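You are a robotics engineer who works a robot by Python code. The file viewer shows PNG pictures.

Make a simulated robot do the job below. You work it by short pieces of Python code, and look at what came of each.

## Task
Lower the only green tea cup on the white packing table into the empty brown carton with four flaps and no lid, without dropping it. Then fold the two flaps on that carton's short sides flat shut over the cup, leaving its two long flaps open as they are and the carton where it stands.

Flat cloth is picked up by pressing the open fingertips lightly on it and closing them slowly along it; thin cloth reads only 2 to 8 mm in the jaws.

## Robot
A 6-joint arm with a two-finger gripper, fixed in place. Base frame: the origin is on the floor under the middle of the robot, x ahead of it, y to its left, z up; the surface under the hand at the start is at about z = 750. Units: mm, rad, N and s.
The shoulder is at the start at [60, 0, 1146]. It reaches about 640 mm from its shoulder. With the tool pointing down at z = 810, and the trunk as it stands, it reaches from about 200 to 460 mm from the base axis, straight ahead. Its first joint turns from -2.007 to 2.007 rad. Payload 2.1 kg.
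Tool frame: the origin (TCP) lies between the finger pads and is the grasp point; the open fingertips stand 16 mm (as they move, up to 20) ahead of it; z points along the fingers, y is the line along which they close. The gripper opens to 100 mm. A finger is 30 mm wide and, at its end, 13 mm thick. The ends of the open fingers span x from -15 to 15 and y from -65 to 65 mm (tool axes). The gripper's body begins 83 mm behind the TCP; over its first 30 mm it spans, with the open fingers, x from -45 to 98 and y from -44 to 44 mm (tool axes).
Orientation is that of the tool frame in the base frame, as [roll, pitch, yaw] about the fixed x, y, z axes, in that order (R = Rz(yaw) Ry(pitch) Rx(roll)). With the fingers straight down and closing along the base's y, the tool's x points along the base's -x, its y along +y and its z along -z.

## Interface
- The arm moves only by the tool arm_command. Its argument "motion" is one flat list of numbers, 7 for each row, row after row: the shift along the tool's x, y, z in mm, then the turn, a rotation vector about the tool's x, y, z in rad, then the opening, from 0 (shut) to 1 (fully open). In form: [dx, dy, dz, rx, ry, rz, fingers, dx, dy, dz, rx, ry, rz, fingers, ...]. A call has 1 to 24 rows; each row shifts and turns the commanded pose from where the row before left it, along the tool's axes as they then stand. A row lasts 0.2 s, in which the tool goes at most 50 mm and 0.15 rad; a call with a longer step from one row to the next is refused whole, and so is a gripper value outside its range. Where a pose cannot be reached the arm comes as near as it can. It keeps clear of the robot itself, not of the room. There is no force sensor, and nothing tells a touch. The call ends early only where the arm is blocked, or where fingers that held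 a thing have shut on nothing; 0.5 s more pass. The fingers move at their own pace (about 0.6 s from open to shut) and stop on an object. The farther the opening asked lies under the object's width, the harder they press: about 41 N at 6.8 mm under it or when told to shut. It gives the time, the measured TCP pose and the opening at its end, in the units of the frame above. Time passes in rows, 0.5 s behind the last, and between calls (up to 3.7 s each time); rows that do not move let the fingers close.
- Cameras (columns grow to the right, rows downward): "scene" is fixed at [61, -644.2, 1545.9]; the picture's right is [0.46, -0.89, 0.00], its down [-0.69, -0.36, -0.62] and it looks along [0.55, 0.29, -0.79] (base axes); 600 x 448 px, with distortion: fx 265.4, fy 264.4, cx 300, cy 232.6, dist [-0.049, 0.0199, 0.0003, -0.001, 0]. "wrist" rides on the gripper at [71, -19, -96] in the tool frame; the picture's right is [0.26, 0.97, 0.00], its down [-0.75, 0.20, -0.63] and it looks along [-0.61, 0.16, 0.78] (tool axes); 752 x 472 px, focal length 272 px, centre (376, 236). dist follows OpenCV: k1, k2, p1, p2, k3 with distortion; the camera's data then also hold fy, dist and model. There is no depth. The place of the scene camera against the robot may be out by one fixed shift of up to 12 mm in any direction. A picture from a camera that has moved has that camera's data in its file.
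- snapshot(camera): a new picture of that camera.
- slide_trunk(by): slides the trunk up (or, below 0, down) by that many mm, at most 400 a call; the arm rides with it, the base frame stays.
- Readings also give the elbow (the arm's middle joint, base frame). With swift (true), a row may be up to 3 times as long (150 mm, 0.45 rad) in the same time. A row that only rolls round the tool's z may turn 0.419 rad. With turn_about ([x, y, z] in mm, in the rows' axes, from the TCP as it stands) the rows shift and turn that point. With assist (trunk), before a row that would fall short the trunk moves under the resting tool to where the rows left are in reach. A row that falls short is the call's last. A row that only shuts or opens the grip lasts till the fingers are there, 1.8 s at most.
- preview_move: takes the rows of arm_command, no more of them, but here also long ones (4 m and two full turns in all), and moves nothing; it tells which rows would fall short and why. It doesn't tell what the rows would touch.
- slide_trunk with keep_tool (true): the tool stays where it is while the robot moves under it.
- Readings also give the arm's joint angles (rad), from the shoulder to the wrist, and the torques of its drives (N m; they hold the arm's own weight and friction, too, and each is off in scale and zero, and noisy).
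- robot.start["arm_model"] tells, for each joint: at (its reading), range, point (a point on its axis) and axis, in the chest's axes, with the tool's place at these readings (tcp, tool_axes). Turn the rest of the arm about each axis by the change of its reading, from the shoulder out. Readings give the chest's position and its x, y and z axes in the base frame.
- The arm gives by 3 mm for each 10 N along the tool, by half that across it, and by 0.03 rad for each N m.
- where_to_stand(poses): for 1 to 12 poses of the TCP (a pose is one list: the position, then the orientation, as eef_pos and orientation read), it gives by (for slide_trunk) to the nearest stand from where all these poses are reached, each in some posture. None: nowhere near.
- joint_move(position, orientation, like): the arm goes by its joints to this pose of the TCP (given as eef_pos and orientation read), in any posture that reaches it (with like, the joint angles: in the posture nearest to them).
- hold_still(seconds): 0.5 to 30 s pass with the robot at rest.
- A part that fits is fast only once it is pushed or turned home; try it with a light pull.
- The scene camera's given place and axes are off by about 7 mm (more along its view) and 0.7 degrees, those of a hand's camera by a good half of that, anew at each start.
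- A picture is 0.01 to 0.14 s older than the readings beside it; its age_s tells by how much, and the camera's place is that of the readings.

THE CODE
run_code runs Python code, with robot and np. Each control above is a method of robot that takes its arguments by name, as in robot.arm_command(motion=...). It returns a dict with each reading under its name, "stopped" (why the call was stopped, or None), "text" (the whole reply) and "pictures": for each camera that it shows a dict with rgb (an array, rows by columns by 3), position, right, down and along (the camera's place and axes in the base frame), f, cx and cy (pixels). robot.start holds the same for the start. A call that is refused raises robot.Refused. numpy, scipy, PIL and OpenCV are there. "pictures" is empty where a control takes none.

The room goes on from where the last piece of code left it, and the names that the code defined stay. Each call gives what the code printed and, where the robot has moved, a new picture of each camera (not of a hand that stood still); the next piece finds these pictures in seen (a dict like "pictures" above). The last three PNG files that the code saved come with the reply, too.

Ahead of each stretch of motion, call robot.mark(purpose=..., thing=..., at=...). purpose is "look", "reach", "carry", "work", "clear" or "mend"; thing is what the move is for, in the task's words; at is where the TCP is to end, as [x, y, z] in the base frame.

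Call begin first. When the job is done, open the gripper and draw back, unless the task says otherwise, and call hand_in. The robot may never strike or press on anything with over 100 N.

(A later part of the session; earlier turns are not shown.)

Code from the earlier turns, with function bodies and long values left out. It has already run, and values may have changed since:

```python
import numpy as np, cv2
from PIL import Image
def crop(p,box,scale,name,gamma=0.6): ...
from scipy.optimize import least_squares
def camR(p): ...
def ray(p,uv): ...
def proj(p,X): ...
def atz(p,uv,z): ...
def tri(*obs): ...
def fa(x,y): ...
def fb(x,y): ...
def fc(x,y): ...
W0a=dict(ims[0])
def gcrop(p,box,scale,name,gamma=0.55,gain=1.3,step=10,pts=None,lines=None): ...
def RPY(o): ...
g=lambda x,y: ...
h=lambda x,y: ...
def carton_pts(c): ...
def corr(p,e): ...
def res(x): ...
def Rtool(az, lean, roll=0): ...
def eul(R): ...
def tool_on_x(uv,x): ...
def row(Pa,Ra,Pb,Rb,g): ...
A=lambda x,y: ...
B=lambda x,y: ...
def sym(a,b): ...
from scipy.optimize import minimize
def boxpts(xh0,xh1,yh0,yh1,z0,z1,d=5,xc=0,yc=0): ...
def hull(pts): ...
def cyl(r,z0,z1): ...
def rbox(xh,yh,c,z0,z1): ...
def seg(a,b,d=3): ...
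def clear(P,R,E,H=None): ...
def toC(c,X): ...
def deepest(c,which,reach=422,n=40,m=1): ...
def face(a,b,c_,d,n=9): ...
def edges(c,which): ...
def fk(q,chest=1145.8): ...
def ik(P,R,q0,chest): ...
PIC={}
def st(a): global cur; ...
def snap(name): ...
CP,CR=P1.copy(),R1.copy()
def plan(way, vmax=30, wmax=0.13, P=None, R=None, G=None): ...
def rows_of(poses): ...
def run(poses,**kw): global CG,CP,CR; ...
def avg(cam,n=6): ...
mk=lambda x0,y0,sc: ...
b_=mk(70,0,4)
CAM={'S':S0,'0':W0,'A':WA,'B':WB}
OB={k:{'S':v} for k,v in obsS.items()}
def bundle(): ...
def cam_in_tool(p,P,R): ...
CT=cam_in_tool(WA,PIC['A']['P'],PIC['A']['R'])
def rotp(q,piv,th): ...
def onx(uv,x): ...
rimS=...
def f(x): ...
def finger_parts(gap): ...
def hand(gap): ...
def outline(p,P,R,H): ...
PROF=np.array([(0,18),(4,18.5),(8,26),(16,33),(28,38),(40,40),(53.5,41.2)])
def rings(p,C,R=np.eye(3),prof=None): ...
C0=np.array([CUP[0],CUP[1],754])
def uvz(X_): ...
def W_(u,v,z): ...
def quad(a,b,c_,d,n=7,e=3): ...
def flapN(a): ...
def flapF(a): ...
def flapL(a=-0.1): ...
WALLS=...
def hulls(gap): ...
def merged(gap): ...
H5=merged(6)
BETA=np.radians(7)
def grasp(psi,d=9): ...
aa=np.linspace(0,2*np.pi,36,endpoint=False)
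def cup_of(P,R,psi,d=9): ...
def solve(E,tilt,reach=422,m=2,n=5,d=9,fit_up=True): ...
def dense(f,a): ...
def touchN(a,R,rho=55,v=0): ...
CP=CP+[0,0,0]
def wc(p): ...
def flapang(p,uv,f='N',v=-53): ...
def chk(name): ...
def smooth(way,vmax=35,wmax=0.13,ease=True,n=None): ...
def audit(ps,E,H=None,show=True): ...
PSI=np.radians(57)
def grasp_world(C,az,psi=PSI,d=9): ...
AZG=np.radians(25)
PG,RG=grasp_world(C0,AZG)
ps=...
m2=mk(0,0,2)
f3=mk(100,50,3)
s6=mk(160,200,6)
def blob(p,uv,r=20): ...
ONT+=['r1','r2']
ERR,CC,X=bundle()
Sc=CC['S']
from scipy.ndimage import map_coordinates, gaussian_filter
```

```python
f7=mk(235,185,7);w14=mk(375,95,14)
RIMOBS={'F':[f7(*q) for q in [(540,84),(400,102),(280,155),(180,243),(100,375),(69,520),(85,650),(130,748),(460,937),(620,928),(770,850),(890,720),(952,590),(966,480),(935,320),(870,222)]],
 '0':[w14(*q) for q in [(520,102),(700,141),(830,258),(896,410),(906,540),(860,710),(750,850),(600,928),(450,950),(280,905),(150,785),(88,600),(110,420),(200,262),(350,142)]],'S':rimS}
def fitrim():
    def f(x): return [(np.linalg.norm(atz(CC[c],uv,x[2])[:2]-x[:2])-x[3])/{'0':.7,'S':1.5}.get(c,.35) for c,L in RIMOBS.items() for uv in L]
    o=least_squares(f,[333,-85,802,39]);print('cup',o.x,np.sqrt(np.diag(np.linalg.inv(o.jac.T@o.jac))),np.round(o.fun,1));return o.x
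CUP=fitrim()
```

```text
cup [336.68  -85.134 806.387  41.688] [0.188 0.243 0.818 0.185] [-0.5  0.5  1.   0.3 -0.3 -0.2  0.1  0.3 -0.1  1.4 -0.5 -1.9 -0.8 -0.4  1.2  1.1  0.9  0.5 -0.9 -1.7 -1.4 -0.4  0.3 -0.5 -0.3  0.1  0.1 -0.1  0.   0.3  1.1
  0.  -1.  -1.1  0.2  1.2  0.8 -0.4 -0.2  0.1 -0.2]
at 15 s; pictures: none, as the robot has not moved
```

```python
ZT=752.8;HC=54.5
PROF=np.array([(0,18),(4,18.5),(8,26),(16,33),(28,38),(40,40),(54.5,41.7)])
CUPPTS=np.concatenate([np.stack([r*np.cos(aa),r*np.sin(aa),0*aa+h_],1) for h_,r in PROF])
def grasp(psi,d=9):
    y=np.array([0,np.cos(BETA),-np.sin(BETA)]);w=np.array([0,np.sin(BETA),np.cos(BETA)]);Xx=np.array([1.,0,0])
    z=-np.cos(psi)*w-np.sin(psi)*Xx;x=np.cross(y,z);Rg=np.stack([x,y,z],1)
    l=min(24,d/max(np.sin(psi),1e-3));dm=d-l/2*np.sin(psi)
    m=np.array([0,40.2,HC])-dm*w
    return m-Rg@np.array([-12+l/2,0,6]),Rg
C0=np.array([CUP[0],CUP[1],ZT])
PG,RG=grasp_world(C0,AZG,PSI,11);print(PG)
off=np.array([-0.7,0.6,0])
run(plan([(PG+off+[0,0,14],RG,0.26,16),(PG+off,RG,0.26,7)]));snap('G');PIC['G']['w']=avg('wrist')
gcrop(PIC['G']['w'],(160,110,500,400),4,'a.png',gain=2.2,gamma=0.7,step=20,lines=rings(wc(PIC['G']['w']),C0,prof=[(53.6,41.7)]))
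```

```text
[ 351.915 -122.699  809.614]
t 16.6 stop None P [351.5, -123.2, 809.1] o [-2.922, -0.984, 0.253] g 25.3 q [1.021, 0.742, 0.0, 2.14, 1.44, 1.012, 0.452] chest 976.4 tau [-0.4, -4.02, 0.11, -1.21, 0.27, 0.84, 0.01]
  err [ 0.3 -1.1 -0.5] [-0.001 -0.001  0.   ]
at 17 s; pictures: scene, wrist, a.png
```

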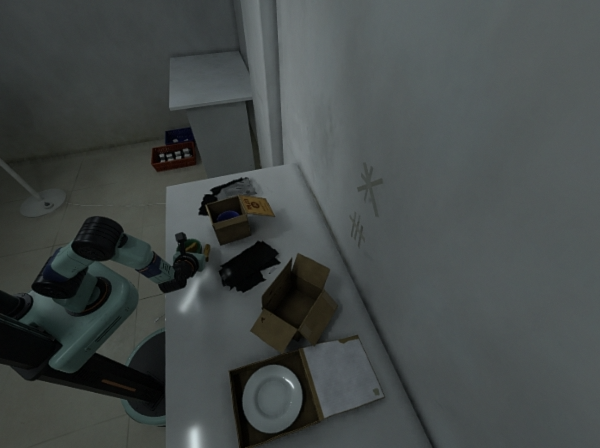

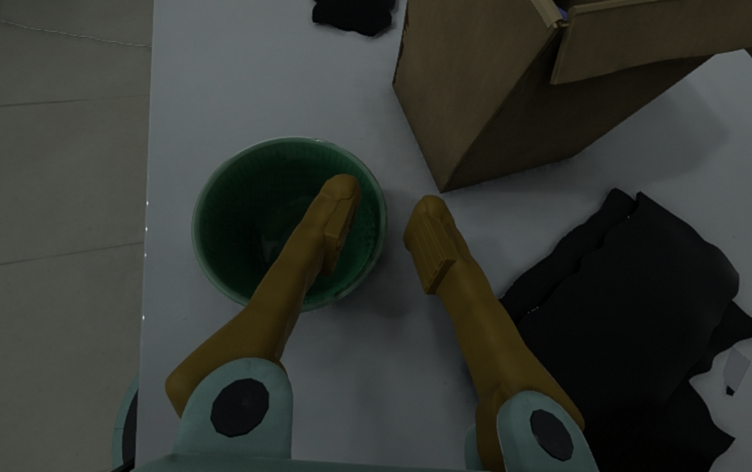

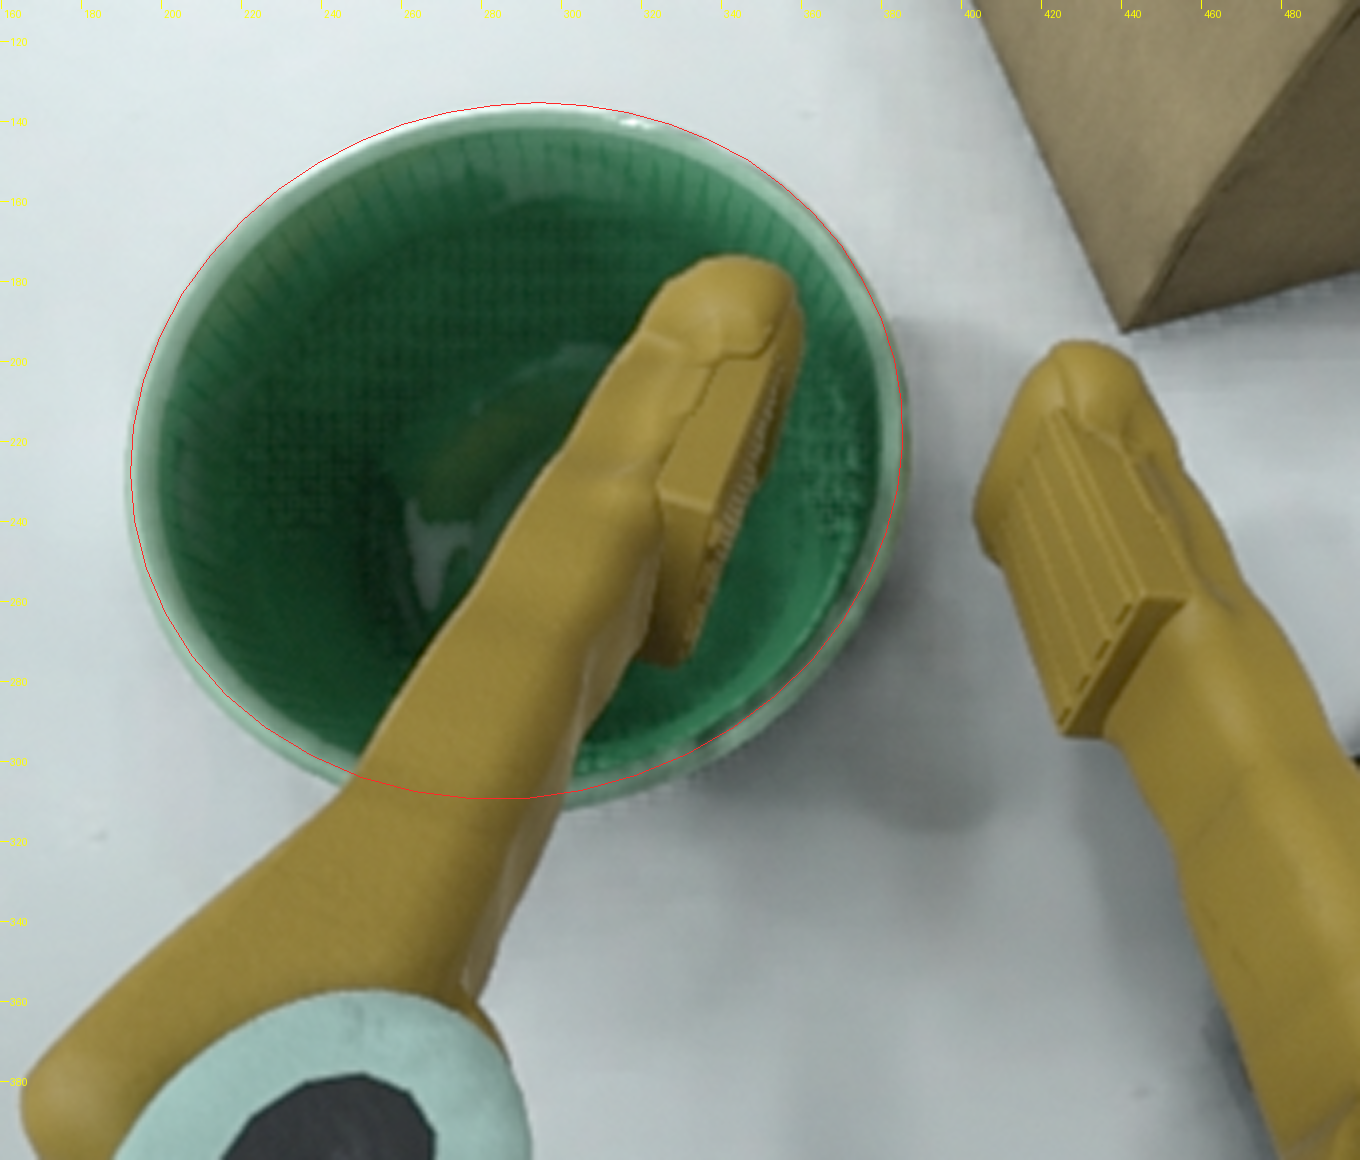

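```python
g4=mk(160,110,4)
CC['G']=wc(PIC['G']['w'])
RIMOBS['G']=[g4(*q) for q in [(540,105),(380,130),(240,222),(150,362),(124,480),(150,612),(230,730),(330,788),(600,805),(740,748),(860,620),(911,440),(870,288),(760,168),(660,120)]]
CUP=fitrim()
run([(CP,CR,0.15),(CP,CR,0.07),(CP,CR,0.0)]);snap('H');PIC['H']['w']=avg('wrist')
gcrop(PIC['H']['w'],(160,110,500,400),4,'a.png',gain=2.2,gamma=0.7,step=20,lines=rings(wc(PIC['H']['w']),[CUP[0],CUP[1],0],prof=[CUP[2:]]))
```

```text
cup [336.023 -85.844 807.687  41.696] [0.129 0.177 0.485 0.146] [ 0.3  1.2  1.6  0.5 -0.6 -1.1 -1.3 -1.6 -2.7 -1.2 -2.9 -3.8 -2.2 -1.4  0.9  1.2  0.2 -0.  -1.2 -1.6 -1.1  0.   0.8  0.   0.   0.2 -0.2 -0.8 -0.8 -0.6  0.2
 -0.  -0.9 -1.   0.4  1.3  0.7 -0.6 -0.5 -0.2 -0.4 -1.1  0.6 -0.7 -1.5  0.1  1.3  3.6  3.   2.7  3.8  2.5  1.5  0.1 -0.1  0.2]
t 18.2 stop None P [351.1, -122.7, 809.5] o [-2.914, -0.984, 0.248] g 4.2 q [1.021, 0.742, 0.0, 2.138, 1.436, 1.014, 0.457] chest 976.4 tau [0.4, -3.35, 0.15, -1.98, 0.24, 0.62, -0.04]
  err [-0.1 -0.6 -0.1] [0.003 0.    0.002]
at 18 s; pictures: scene, wrist, a.png
```

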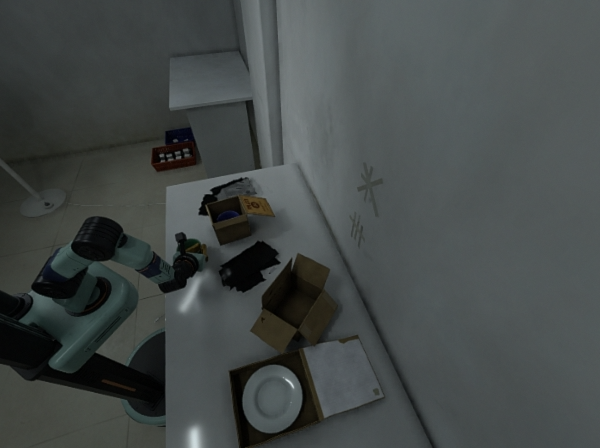

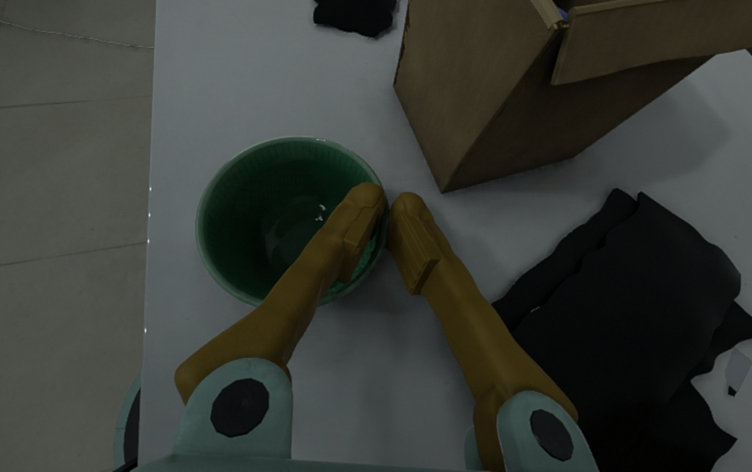

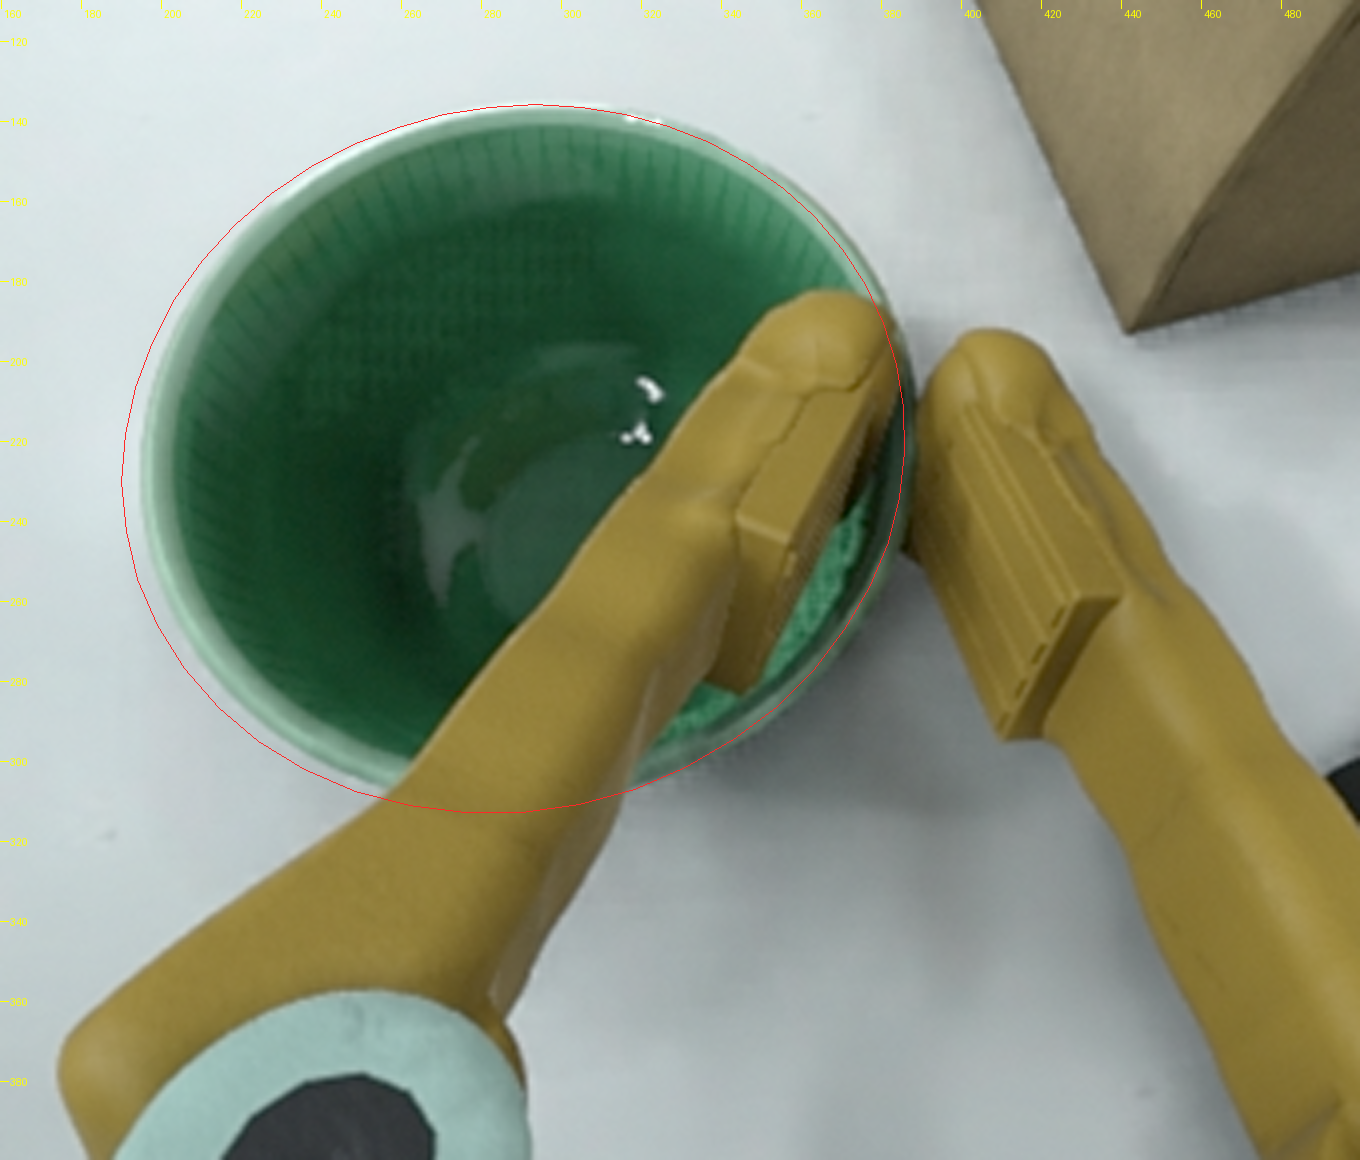

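```python
robot.mark(purpose='carry',thing='green tea cup',at=[299,-520,834])
run(plan([(CP+[0,0,6],CR,0,6),(CP+[-2,-3,22],CR,0,9)]));snap('I');PIC['I']['w']=avg('wrist')
gcrop(PIC['I']['w'],(160,110,500,400),4,'a.png',gain=2.2,gamma=0.7,step=20,lines=rings(wc(PIC['H']['w']),[CUP[0],CUP[1],0],prof=[CUP[2:]]))
```

```text
t 19.2 stop None P [348.7, -127.0, 831.1] o [-2.925, -0.984, 0.257] g 3.7 q [1.038, 0.648, 0.0, 2.15, 1.374, 1.03, 0.546] chest 976.3 tau [0.28, -3.43, 0.25, -2.19, 0.48, 1.19, 0.0]
  err [-0.5 -1.9 -0.5] [-0.003 -0.001  0.002]
at 19 s; pictures: scene, wrist, a.png
```

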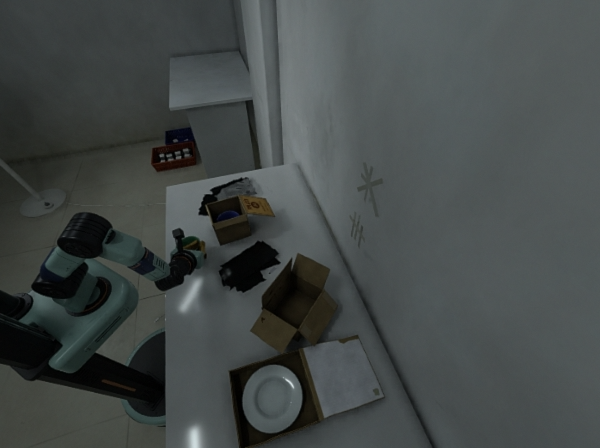

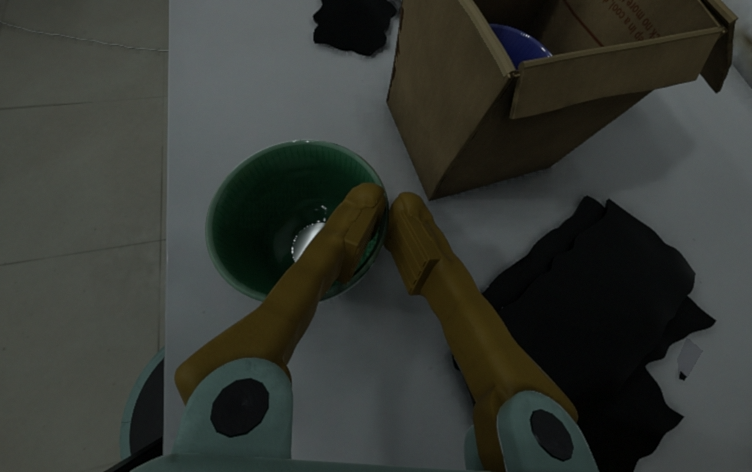

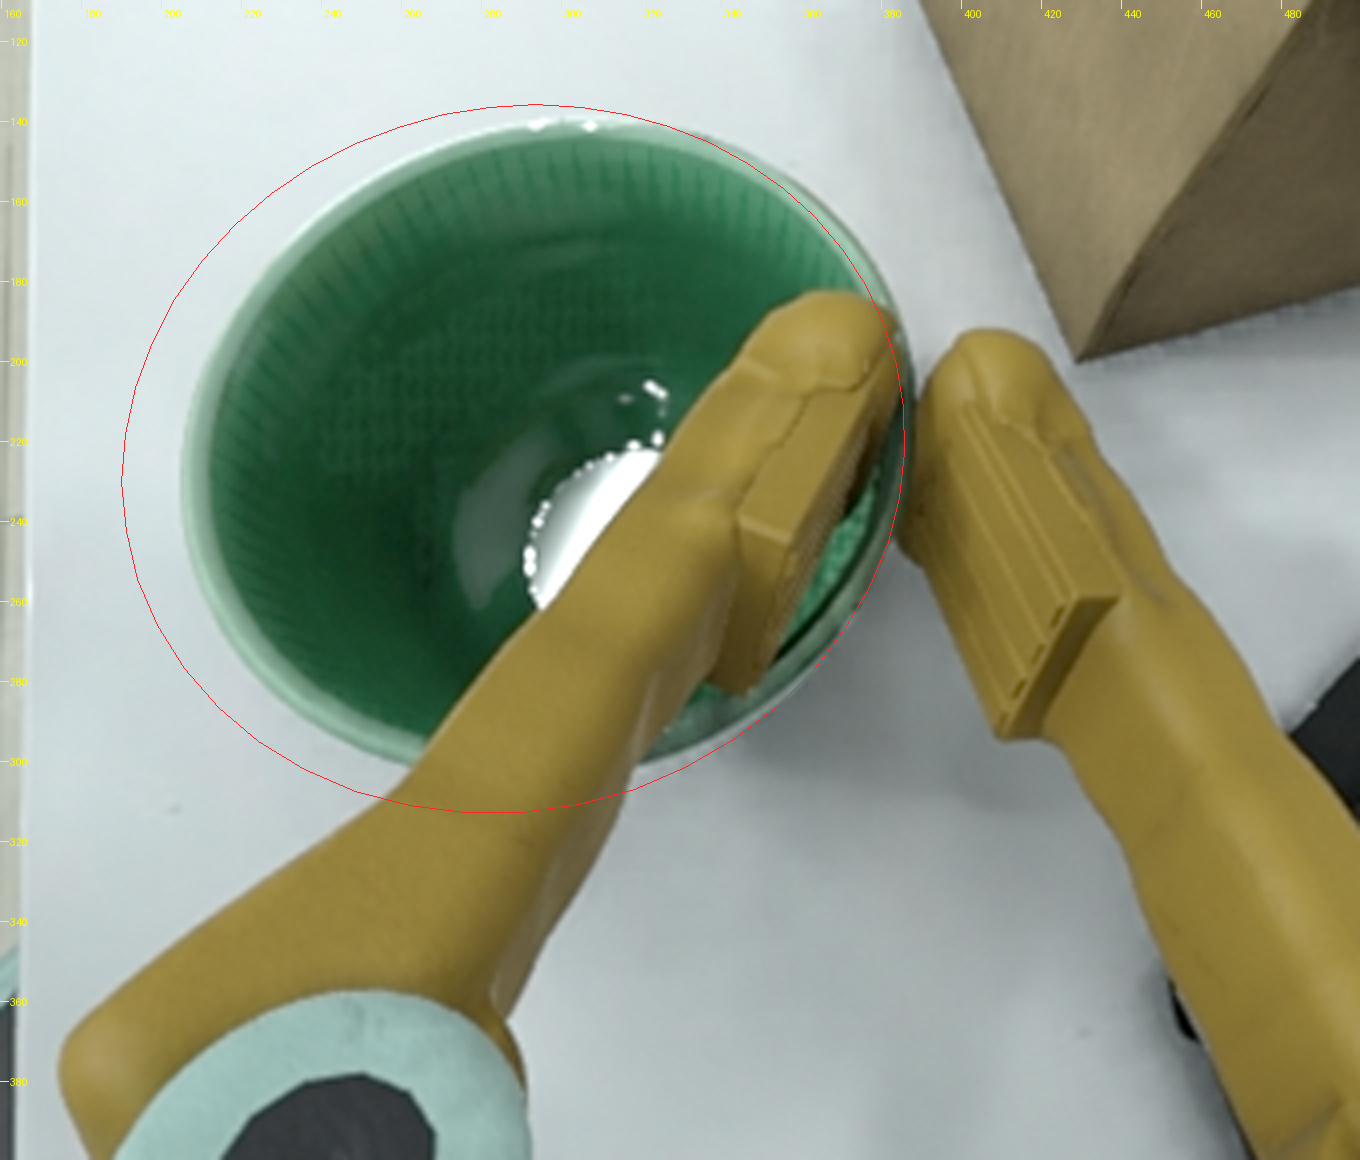

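```python
def fitcup(p,uvs,x0=None,Rr=41.8):
    def pose(x):
        n=np.array([x[3],x[4],1.]);return x[:3],n/np.linalg.norm(n)
    def f(x):
        c,n=pose(x);r=[]
        for uv in uvs:
            o_,d=ray(p,uv);Y=o_+d*((c-o_)@n)/(d@n);r.append(np.linalg.norm(Y-c)-Rr)
        return r
    o=least_squares(f,x0,loss='soft_l1',f_scale=0.4);c,n=pose(o.x);return c,n,o.fun
rimH=[g4(*q) for q in [(560,106),(400,132),(260,220),(165,360),(140,470),(165,600),(245,715),(350,778),(700,762),(830,660),(915,440),(850,255),(760,165),(660,118)]]
rimI=[g4(*q) for q in [(590,120),(430,150),(300,235),(205,370),(181,485),(205,610),(280,710),(390,770),(660,760),(800,680),(880,570),(915,430),(860,255),(780,175),(690,133)]]
for k,L in (('G',RIMOBS['G']),('H',rimH),('I',rimI)):
    p=PIC[k];c,n,r=fitcup(wc(p['w']),L,np.r_[p['P']+[-16,37,-4],0,0.02])
    print(k,c.round(1),n.round(3),'tilt',np.degrees(np.arccos(n[2])).round(1),'tool',(p['R'].T@(c-p['P'])).round(1),(p['R'].T@n).round(3),np.round(r,1))
print(np.abs(seen['wrist']['rgb'].astype(float)-PIC['I']['w']['rgb'])[130:310,190:390].mean())
```

```text
G [335.1 -86.6 808.1] [-0.024 -0.003  1.   ] tilt 1.4 tool [ -4.6 -39.7   3.7] [ 0.819 -0.128 -0.559] [-0.3  0.4  0.  -0.4 -0.   0.   0.4 -0.1 -0.4  0.1  0.   0.1 -0.1 -0.   0.1]
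H [336.9 -86.3 806.4] [-0.02   0.006  1.   ] tilt 1.2 tool [ -5.3 -38.3   6.5] [ 0.823 -0.139 -0.551] [-0.1  0.1 -0.1 -0.1  0.1  0.   0.1 -0.2 -0.1  0.1  0.2 -0.5 -0.   0.3]
I [336.  -88.6 826.9] [-0.029  0.105  0.994] tilt 6.3 tool [ -4.9 -39.4   8.9] [ 0.827 -0.225 -0.515] [ 0.   0.1 -0.2 -0.   0.   0.2  0.1 -0.2 -0.3  0.4  0.1 -0.  -0.3  0.   0.2]
4.128958331091674
at 19 s; pictures: none, as the robot has not moved
```

```python
def fitcup2(pic,uvs,pin=None,x0=(-5,-39,7,-0.2,-0.6),Rr=41.8):
    p=cam_in_tool(wc(pic['w']),pic['P'],pic['R']);p=corr(CT,ERR[6:12])
    def pose(x):
        n=np.array([1.,x[3],x[4]]);return x[:3],n/np.linalg.norm(n)
    def f(x):
        c,n=pose(x);r=[]
        for uv in uvs:
            o_,d=ray(p,uv);Y=o_+d*((c-o_)@n)/(d@n);r.append(np.linalg.norm(Y-c)-Rr)
        if pin is not None: r.append(0.5*(pin-c)@n)
        return r
    o=least_squares(f,x0,loss='soft_l1',f_scale=0.4);c,n=pose(o.x);return c,n,o.fun.round(1)
cH,nH,r=fitcup2(PIC['H'],rimH);e=np.array([0,1,0])-nH[1]*nH;PIN=cH+41*e/np.linalg.norm(e);print(cH,nH,PIN)
cG,nG,r=fitcup2(PIC['G'],RIMOBS['G']);e=np.array([0,1,0])-nG[1]*nG;print(cG,nG,cG+41*e/np.linalg.norm(e))
PIN=(PIN+cG+41*e/np.linalg.norm(e))/2
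cT,nT,r=fitcup2(PIC['I'],rimI,PIN);print(cT,nT,r,np.degrees(np.arccos((PIC['I']['R']@nT)[2])))
def setcup(c,n):
    global CUPT,CB,NT,RCT
    x=np.cross([0,1,0],n);x/=np.linalg.norm(x);RCT=np.stack([x,np.cross(n,x),n],1);CB=c-54*n;NT=n;CUPT=CB+CUPPTS@RCT.T
setcup(cT,nT)
ZH=850.5
def flapN(a): return quad(W_(-69,53,ZH),W_(-69,-54,ZH),W_(-69-69*np.sin(a),-54,ZH+69*np.cos(a)),W_(-69-69*np.sin(a),53,ZH+69*np.cos(a)))
def flapL(a=-0.09): return quad(W_(-69.5,55.5,854),W_(69,55.5,854),W_(69,55.5+78*np.sin(a),854+78*np.cos(a)),W_(-69,55.5+78*np.sin(a),854+78*np.cos(a)))
EALL=np.concatenate([WALLS,flapL(),flapN(np.radians(100)),flapF(0.5)])
def upright(C,n):
    h_=n*[1,1,0];h_=h_/(np.linalg.norm(h_)+1e-9);return C+18*(n[2]-1)*h_
def info(P,R):
    Q=P+CUPT@R.T;q=uvz(Q);n=R@NT;C=P+R@CB;w=P-220*R[:,2];cl=clear(P,R,EALL,H5)
    print('P',P.round(1),'gap',round(Q[:,2].min()-ZT-2,1),'tilt',round(np.degrees(np.arccos(n[2])),1),n.round(2),'base',uvz(C)[0].round(0),'u',q[:,0].min().round(),q[:,0].max().round(),'v',q[:,1].min().round(),q[:,1].max().round(),'reach',np.linalg.norm(w-[60,0,976.4]).round(1),{k:round(float(v),1) for k,v in zip(H5,cl) if v<6})
def solve2(tilt,reach=422,m=2,lim=(26,13),x0=(298,-515,840,-63,98,295)):
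    def pr(x): return x[:3],Rtool(*x[3:6]/100)
    def con(x):
        P,R=pr(x);q=uvz(P+CUPT@R.T);w=P-220*R[:,2];n=R@NT;cu=uvz(upright(P+R@CB,n))[0]
        return np.r_[clear(P,R,EALL,H5)-m,reach-np.linalg.norm(w-[60,0,976.4]),66-abs(q[:,0]).max(),53-abs(q[:,1]).max(),100*(np.radians(tilt)-np.arccos(n[2])),np.array(lim)-abs(cu[:2])]
    def obj(x):
        P,R=pr(x);return (P+CUPT@R.T)[:,2].min()-ZT-2
    rng=np.random.default_rng(0);out=[]
    for i in range(5):
        r=minimize(obj,np.array(x0,float)+rng.normal(size=6)*4*(i>0),constraints={'type':'ineq','fun':con},method='SLSQP',options={'maxiter':80,'eps':1e-2,'ftol':1e-3},bounds=[(250,400),(-560,-430),(785,950),(-160,0),(20,130),(150,450)])
        if con(r.x).min()>-0.3: out.append(r)
    b=min(out,key=lambda r:r.fun);print(np.degrees(b.x[3:]/100).round(1),end=' ');info(*pr(b.x));return b.x
for tl in (15,20,25): solve2(tl)
for tl in (20,25): solve2(tl,m=0.5)
solve2(25,lim=(26,18))
```

```text
[ -6.061 -39.246   5.632] [ 0.823 -0.137 -0.552] [-1.39   1.367  2.499]
[ -5.431 -39.805   3.687] [ 0.821 -0.128 -0.557] [-1.073  0.855  0.728]
[ -7.645 -38.65    8.961] [ 0.826 -0.227 -0.516] [ 0.   0.1 -0.2 -0.   0.   0.1  0.1 -0.2 -0.3  0.4  0.1 -0.  -0.4 -0.   0.2  0. ] 6.371111654980859
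[-34.4  60.1 178. ] P [ 303.2 -520.2  843.1] gap 19.2 tilt 15.0 [0.11 0.23 0.97] base [ -7. -12. 779.] u -44.0 40.0 v -42.0 42.0 reach 422.0 {'ear': 5.2, 'body': 2.0, 'con': 2.0, 't': 4.4, 'p': 6.0, 'm': 2.0}
[-33.1  59.5 172.1] P [ 300.3 -516.8  841.1] gap 13.7 tilt 20.0 [0.15 0.31 0.94] base [-15. -12. 775.] u -50.0 33.0 v -39.0 45.0 reach 422.0 {'ear': 4.4, 'body': 2.0, 'con': 2.9, 'p': 4.3, 'm': 2.0}
[-31.9  56.8 165.9] P [ 297.4 -511.2  837.8] gap 7.5 tilt 25.0 [0.2  0.37 0.91] base [-25. -10. 770.] u -58.0 26.0 v -34.0 50.0 reach 422.0 {'ear': 2.1, 'body': 2.0, 'cam': 2.0, 'con': 2.0, 'p': 3.5, 'm': 2.0, 'h': 3.3}
[-35.1  56.7 171.8] P [ 299.5 -517.9  838.2] gap 10.7 tilt 20.0 [0.2  0.28 0.94] base [-18. -12. 772.] u -51.0 32.0 v -40.0 44.0 reach 422.0 {'ear': 4.5, 'body': 0.5, 'con': 2.4, 'p': 4.4, 'm': 0.5}
[-32.   56.8 165.9] P [ 298.8 -510.9  834.9] gap 4.6 tilt 25.0 [0.2  0.37 0.91] base [-24.  -9. 767.] u -56.0 27.0 v -34.0 50.0 reach 422.0 {'ear': 1.4, 'body': 0.5, 'cam': 0.5, 'con': 0.5, 'p': 5.6, 'm': 0.5, 'h': 2.8}
[-32.9  58.1 166. ] P [ 297.5 -515.1  838.6] gap 8.3 tilt 25.0 [0.19 0.38 0.91] base [-23. -14. 771.] u -56.0 27.0 v -39.0 45.0 reach 422.0 {'ear': 3.1, 'body': 2.0, 'cam': 3.5, 'con': 2.2, 'p': 3.3, 'm': 2.0, 'h': 4.6}
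at 19 s; pictures: none, as the robot has not moved
```

```python
E_keep=EALL
for aL in (-5,0,5,10,15):
    EALL=np.concatenate([WALLS,flapL(np.radians(aL)),flapN(np.radians(100)),flapF(0.5)])
    for tl in (21,25,28): print('L',aL,end=' ');solve2(tl,m=1,reach=423)
EALL=E_keep
```

```text
L -5 [-33.9  57.2 170.7] P [ 300.  -516.9  838. ] gap 9.8 tilt 21.0 [0.19 0.3  0.93] base [-18. -12. 771.] u -51.0 32.0 v -39.0 45.0 reach 423.0 {'ear': 4.5, 'body': 1.0, 'con': 2.8, 'p': 5.0, 'm': 1.0}
L -5 [-31.9  57.5 165.9] P [ 299.1 -512.5  835.6] gap 5.2 tilt 25.0 [0.19 0.38 0.91] base [-23. -11. 768.] u -55.0 28.0 v -35.0 48.0 reach 423.0 {'ear': 2.4, 'body': 1.0, 'cam': 1.0, 'con': 1.0, 'p': 5.4, 'm': 1.0, 'h': 3.0}
L -5 [-32.2  56.3 165.3] P [ 298.  -511.8  835.4] gap 4.8 tilt 25.5 [0.21 0.37 0.9 ] base [-25. -11. 767.] u -57.0 26.0 v -35.0 49.0 reach 423.0 {'ear': 2.0, 'body': 1.0, 'cam': 1.0, 'con': 2.1, 'p': 5.0, 'm': 1.0, 'h': 3.1}
L 0 [-34.7  55.5 170.7] P [ 302.1 -515.7  835.3] gap 7.2 tilt 21.0 [0.22 0.29 0.93] base [-18. -10. 768.] u -49.0 34.0 v -38.0 46.0 reach 423.0 {'ear': 4.7, 'body': 1.0, 'con': 1.0, 'm': 1.0}
L 0 [-34.6  54.4 165.8] P [ 299.1 -514.3  833.8] gap 3.5 tilt 25.0 [0.25 0.34 0.91] base [-25. -12. 766.] u -56.0 28.0 v -37.0 47.0 reach 423.0 {'ear': 3.8, 'body': 1.0, 'con': 3.6, 'p': 5.4, 'm': 1.0, 'h': 4.9}
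L 0 [-33.9  54.9 165.2] P [ 299.1 -513.5  833.7] gap 3.1 tilt 25.5 [0.24 0.36 0.9 ] base [-25. -11. 766.] u -56.0 27.0 v -36.0 47.0 reach 423.0 {'ear': 4.1, 'body': 1.0, 'con': 2.4, 'p': 5.6, 'm': 1.0, 'h': 4.0}
L 5 [-37.4  54.5 170.8] P [ 306.  -518.6  831.8] gap 3.7 tilt 21.0 [0.24 0.26 0.93] base [-14. -12. 765.] u -45.0 39.0 v -41.0 43.0 reach 423.0 {'ear': 4.7, 'body': 1.0, 'con': 1.0, 'm': 1.0, 'h': 5.6}
L 5 [-35.6  53.4 165.9] P [ 302.1 -513.9  831. ] gap 0.8 tilt 25.0 [0.27 0.32 0.91] base [-23. -10. 763.] u -53.0 31.0 v -36.0 47.0 reach 423.0 {'ear': 3.7, 'body': 1.0, 'con': 1.0, 'm': 1.0, 'h': 4.8}
L 5 [-34.7  53.8 163.6] P [ 301.3 -512.9  830.2] gap -0.9 tilt 26.8 [0.27 0.36 0.89] base [-25. -11. 762.] u -55.0 29.0 v -36.0 48.0 reach 423.0 {'ear': 1.0, 'body': 1.0, 'con': 2.2, 'm': 1.0, 'h': 3.4}
L 10 [-38.2  53.  171. ] P [ 307.2 -517.1  829.7] gap 1.8 tilt 21.0 [0.26 0.24 0.93] base [-14.  -9. 763.] u -44.0 40.0 v -39.0 45.0 reach 423.0 {'body': 1.0, 'con': 1.0, 'm': 1.0, 'h': 5.6}
L 10 [-34.5  52.4 166. ] P [ 304.1 -509.4  828.4] gap -1.7 tilt 25.0 [0.28 0.32 0.91] base [-22.  -5. 761.] u -52.0 32.0 v -31.0 53.0 reach 423.0 {'ear': 2.7, 'body': 1.0, 'con': 1.0, 'm': 1.0, 'h': 2.6}
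L 10 [-34.4  52.6 163.5] P [ 303.  -509.8  827.8] gap -3.3 tilt 27.0 [0.28 0.36 0.89] base [-25.  -8. 760.] u -54.0 29.0 v -32.0 51.0 reach 423.0 {'ear': 1.0, 'body': 1.0, 'con': 1.0, 'm': 1.0, 'h': 3.1}
L 15 [-39.4  52.4 171.1] P [ 307.7 -518.   828.9] gap 1.1 tilt 21.0 [0.28 0.23 0.93] base [-13. -10. 762.] u -43.0 41.0 v -40.0 44.0 reach 423.0 {'body': 1.0, 'con': 1.0, 'm': 1.0, 'h': 5.2}
L 15 [-36.1  50.6 166.3] P [ 304.8 -509.2  826.9] gap -3.0 tilt 25.0 [0.31 0.29 0.91] base [-23.  -3. 759.] u -51.0 33.0 v -31.0 53.0 reach 423.0 {'ear': 1.5, 'body': 1.0, 'con': 1.0, 'm': 1.0, 'h': 2.4}
L 15 [-36.   50.4 164.5] P [ 304.3 -508.8  825.8] gap -4.7 tilt 26.4 [0.32 0.31 0.9 ] base [-25.  -4. 758.] u -53.0 31.0 v -31.0 53.0 reach 423.0 {'ear': 1.7, 'body': 1.0, 'con': 1.0, 'm': 1.0, 'h': 1.9}
at 19 s; pictures: none, as the robot has not moved
```

```python
xF=solve2(25,m=1,reach=423)
def cuphull():
    a=np.arange(20)*np.pi/10
    return hull(CB+np.concatenate([np.stack([r*np.cos(a),r*np.sin(a),0*a+h_],1) for h_,r in PROF[[0,2,3,4,6]]])@RCT.T)
HA=dict(H5);HA['cup']=cuphull()
def level(z,xp,reach,cap=12):
    def pr(x): return np.array([x[0],x[1],z]),Rtool(*x[2:5]/100)
    def con(x):
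        P,R=pr(x);w=P-220*R[:,2]
        return np.r_[clear(P,R,EALL,HA)-x[5],reach-np.linalg.norm(w-[60,0,976.4]),cap-x[5]]
    x0=np.r_[xp[[0,1,3,4,5]],0]
    obj=lambda x:-x[5]+0.006*np.sum((x[:5]-x0[:5])**2)
    r=minimize(obj,x0,constraints={'type':'ineq','fun':con},method='SLSQP',options={'maxiter':80,'eps':1e-2,'ftol':1e-3})
    x=np.r_[r.x[:2],z,r.x[2:5]];print(np.degrees(x[3:]/100).round(1),'clr',r.x[5].round(1),end=' ');info(*pr(r.x));return x
WP=[];xp=xF
for z,rc in ((845,421),(860,420),(880,419),(905,418),(930,418),(960,417),(990,416),(1015,414)):
    xp=level(z,xp,rc);WP.append(xp)
```

```text
[-32.   56.8 165.9] P [ 298.5 -511.9  835.6] gap 5.3 tilt 25.0 [0.2  0.37 0.91] base [-24. -10. 768.] u -56.0 27.0 v -35.0 49.0 reach 423.0 {'ear': 1.8, 'body': 1.0, 'cam': 1.0, 'con': 1.8, 'p': 5.3, 'm': 1.0, 'h': 3.3}
[-33.5  58.8 164.6] clr 5.3 P [ 294.4 -517.3  845. ] gap 14.1 tilt 26.3 [0.19 0.4  0.9 ] base [-26. -18. 777.] u -59.0 24.0 v -42.0 42.0 reach 421.0 {'ear': 5.3, 'body': 5.3, 'cam': 5.3, 'p': 5.3, 'm': 5.8}
[-32.3  60.8 167.8] clr 7.6 P [ 290.3 -517.   860. ] gap 30.5 tilt 23.9 [0.14 0.38 0.91] base [-27. -17. 793.] u -61.0 21.0 v -41.0 43.0 reach 420.0 {}
[-32.5  64.9 171.4] clr 10.4 P [ 288.9 -521.7  880. ] gap 52.5 tilt 22.0 [0.07 0.37 0.93] base [-21. -21. 814.] u -60.0 23.0 v -46.0 38.0 reach 419.0 {}
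[-33.1  66.  172.7] clr 12.0 P [ 284.9 -523.6  905. ] gap 78.3 tilt 21.2 [0.05 0.36 0.93] base [-23. -23. 840.] u -63.0 20.0 v -48.0 36.0 reach 418.0 {}
[-33.6  66.6 171.9] clr 12.0 P [ 284.7 -523.8  930. ] gap 102.9 tilt 22.2 [0.05 0.37 0.93] base [-23. -24. 864.] u -63.0 20.0 v -49.0 35.0 reach 418.0 {}
[-35.2  67.4 172.2] clr 12.0 P [ 284.2 -524.2  960. ] gap 133.1 tilt 22.3 [0.05 0.38 0.93] base [-22. -26. 895.] u -63.0 21.0 v -50.0 34.0 reach 417.0 {}
[-36.6  68.4 172.2] clr 12.0 P [ 283.9 -522.6  990. ] gap 163.2 tilt 22.8 [0.05 0.38 0.92] base [-21. -25. 925.] u -62.0 21.0 v -49.0 34.0 reach 416.0 {}
[-38.2  69.7 172.2] clr 12.0 P [ 283.6 -520.6 1015. ] gap 188.4 tilt 23.5 [0.04 0.4  0.92] base [-20. -25. 950.] u -61.0 22.0 v -48.0 35.0 reach 414.0 {}
at 19 s; pictures: none, as the robot has not moved
```

```python
Rt=lambda *a:Rtool(*np.radians(a))
ps=smooth([([330,-190,905],Rt(14,58,185),0),([295,-360,1020],Rt(-20,62,178),0),([283,-470,1034],Rt(-37,67,174),0),([283,-517,1000],Rt(-37.5,68.5,172.5),0),([284,-523,945],Rt(-34.5,67,172),0)],vmax=29)
audit(ps,EALL,HA);print(robot.preview_move(motion=rows_of(ps))['text'])
```

```text
[ 347. -132.  840.] step 11 0.03 g 0.0 q [1.06 0.62 2.16 1.37 1.03 0.56] 0.0 clr 152.3 p
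[ 343. -146.  856.] step 22 0.05 g 0.0 q [1.1  0.55 2.17 1.36 1.04 0.62] 0.0 clr 148.6 p
[ 337. -164.  877.] step 27 0.07 g 0.0 q [1.15 0.47 2.17 1.33 1.05 0.7 ] 0.0 clr 140.8 p
[ 332. -182.  897.] step 27 0.07 g 0.0 q [1.19 0.41 2.15 1.31 1.06 0.78] 0.0 clr 133.9 p
[ 327. -201.  916.] step 27 0.07 g 0.0 q [1.23 0.35 2.12 1.29 1.07 0.86] 0.0 clr 139.5 p
[ 322. -221.  934.] step 27 0.07 g 0.0 q [1.27 0.31 2.07 1.28 1.07 0.95] 0.0 clr 142.6 p
[ 317. -242.  951.] step 27 0.07 g 0.0 q [1.3  0.29 2.01 1.26 1.07 1.03] 0.0 clr 137.1 h
[ 313. -263.  967.] step 27 0.07 g 0.0 q [1.33 0.28 1.95 1.25 1.06 1.11] 0.0 clr 137.3 ear
[ 308. -286.  982.] step 28 0.07 g 0.0 q [1.36 0.28 1.87 1.25 1.05 1.18] 0.0 clr 128.5 p
[ 304. -310.  996.] step 28 0.07 g 0.0 q [1.37 0.29 1.79 1.24 1.03 1.25] 0.0 clr 112.6 m
[ 299. -334. 1009.] step 28 0.08 g 0.0 q [1.39 0.31 1.71 1.24 0.99 1.32] 0.0 clr 91.4 m
[ 295. -360. 1020.] step 28 0.08 g 0.0 q [1.39 0.34 1.63 1.24 0.94 1.39] 0.0 clr 70.1 m
[ 291. -386. 1030.] step 28 0.09 g 0.0 q [1.4  0.37 1.54 1.24 0.88 1.45] 0.0 clr 67.6 cup
[ 288. -413. 1036.] step 28 0.08 g 0.0 q [1.4  0.42 1.45 1.23 0.82 1.5 ] 0.0 clr 51.0 cup
[ 285. -441. 1039.] step 28 0.07 g 0.0 q [1.39 0.5  1.34 1.23 0.77 1.54] 0.0 clr 43.1 cup
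[ 283. -468. 1035.] step 28 0.05 g 0.0 q [1.4  0.6  1.2  1.23 0.73 1.56] 0.0 clr 29.6 cup
[ 283. -494. 1023.] step 29 0.03 g 0.0 q [1.41 0.75 1.03 1.22 0.73 1.58] 0.0 clr 29.9 cup
[ 283. -514. 1004.] step 28 0.02 g 0.0 q [1.42 0.9  0.83 1.2  0.76 1.6 ] 0.0 clr 27.5 cup
[ 283. -523.  979.] step 26 0.03 g 0.0 q [1.43 1.02 0.71 1.19 0.79 1.59] 0.0 clr 21.1 cup
[ 284. -524.  957.] step 23 0.03 g 0.0 q [1.43 1.08 0.68 1.21 0.8  1.54] 0.0 clr 10.4 cup
[ 284. -523.  945.] step 12 0.01 g 0.0 q [1.43 1.11 0.69 1.23 0.81 1.5 ] 0.0 clr 10.8 cup
every row is in reach
at 19 s; pictures: scene, wrist
```

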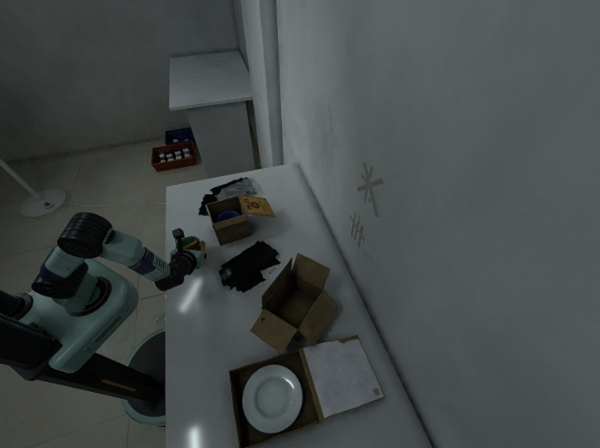

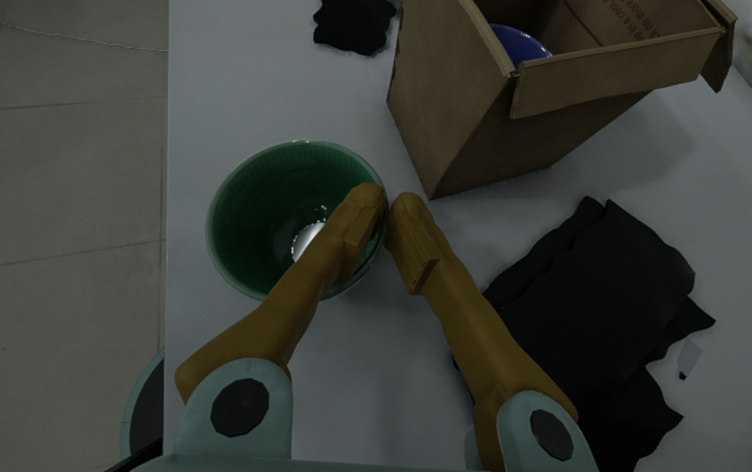

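```python
def rimfit(pic,c,n,pin=None,it=2):
    p=corr(CT,ERR[6:12]);im=pic['w']['rgb'].astype(float);gr=gaussian_filter((im[...,1]-im[...,0])/(im.sum(2)+30),0.8);ye=gaussian_filter((im[...,0]-im[...,2])/(im.sum(2)+30),0.8)
    msk=np.zeros(im.shape[:2],np.uint8)
    for k,q in hand(pic['g']).items():
        if k[-1] in '+-': cv2.fillConvexPoly(msk,cv2.convexHull(proj(p,q).astype(np.int32)),1)
    msk=cv2.dilate(msk,np.ones((11,11),np.uint8))
    for _ in range(it):
        x=np.cross([0,1,0],n);x/=np.linalg.norm(x);y=np.cross(n,x);uvs=[]
        for a in np.arange(72)*np.pi/36:
            d=np.cos(a)*x+np.sin(a)*y;rr=np.linspace(36,48,61);uv=proj(p,c+rr[:,None]*d)
            if msk[uv[:,1].astype(int),uv[:,0].astype(int)].any(): continue
            v=map_coordinates(gr,[uv[:,1],uv[:,0]],order=1);bg=np.median(v[-8:]);th=(bg+0.085)/2
            i=np.nonzero(v>th)[0]
            if len(i) and i[-1]<60: uvs.append(uv[i[-1]])
        c,n,r=fitcup2(pic,uvs,pin,x0=np.r_[c,n[1]/n[0],n[2]/n[0]])
    print(c.round(2),n.round(3),len(uvs),r.std().round(2));return c,n,uvs
rimfit(PIC['I'],cT,nT,PIN)
a=robot.hold_still(seconds=2);st(a);snap('J');PIC['J']['w']=avg('wrist')
_=rimfit(PIC['J'],cT,nT,PIN)
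d=np.abs(PIC['J']['w']['rgb']-PIC['I']['w']['rgb'])[110:400,160:500]*10
Image.fromarray(cv2.resize(np.clip(d,0,255).astype(np.uint8),None,fx=2,fy=2)).save('a.png')
```

```text
[ -7.52 -38.97  10.37] [ 0.839 -0.234 -0.49 ] 43 0.13
t 21.2 stop None P [348.9, -126.7, 830.8] o [-2.925, -0.984, 0.257] g 3.7 q [1.037, 0.649, 0.0, 2.15, 1.375, 1.03, 0.545] chest 976.4 tau [0.13, -3.67, 0.06, -2.05, 0.42, 1.09, 0.07]
[ -7.57 -38.82  10.31] [ 0.839 -0.235 -0.49 ] 43 0.18
at 21 s; pictures: scene, wrist, a.png
```

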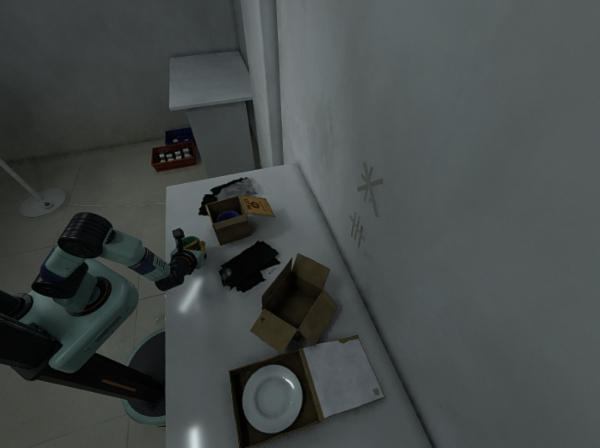

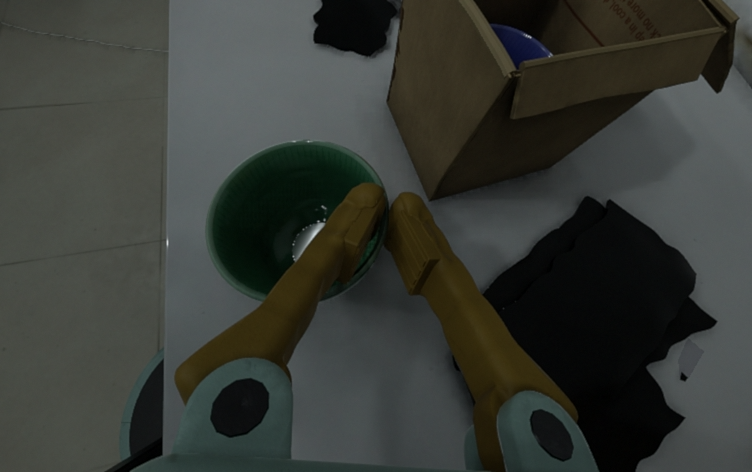

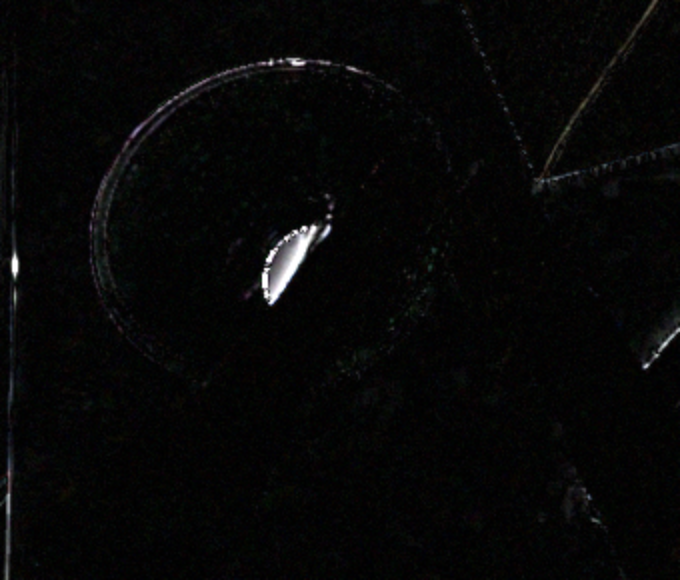

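```python
robot.mark(purpose='carry',thing='green tea cup',at=[299,-513,834])
run(ps);snap('K');PIC['K']['w']=avg('wrist');PIC['K']['s']=avg('scene')
cT,nT,uvs=rimfit(PIC['K'],cT,nT,PIN);setcup(cT,nT)
def view(name):
    p=PIC[name];ks=['lFL','lNL','sFL','sFR','tFR','lFR','lNR','tNR','hNL','wNL']
    gcrop(p['w'],(0,0,600,472),2,'a.png',gain=3,step=20,pts=proj(wc(p['w']),[X[k] for k in ks]))
    gcrop(p['s'],(220,245,345,360),9,'b.png',gain=2.2,step=10,pts=proj(Sc,[X[k] for k in ks]))
    gcrop(p['s'],(255,280,325,350),14,'c.png',gain=2.2,step=10,lines=rings(Sc,p['P']+p['R']@CB,p['R']@RCT))
view('K')
```

```text
t 25.9 stop None P [284.0, -522.7, 946.6] o [2.826, -1.148, -0.257] g 3.7 q [1.433, 1.107, 0.0, 0.677, 1.216, 0.81, 1.518] chest 976.4 tau [-0.37, -6.71, 0.05, -4.53, 0.98, -0.16, 0.03]
  err [0.  0.3 1.6] [ 0.    -0.001  0.001]
[ -7.67 -38.43   9.46] [ 0.833 -0.215 -0.51 ] 42 0.32
at 26 s; pictures: scene, wrist, a.png, b.png, c.png
```

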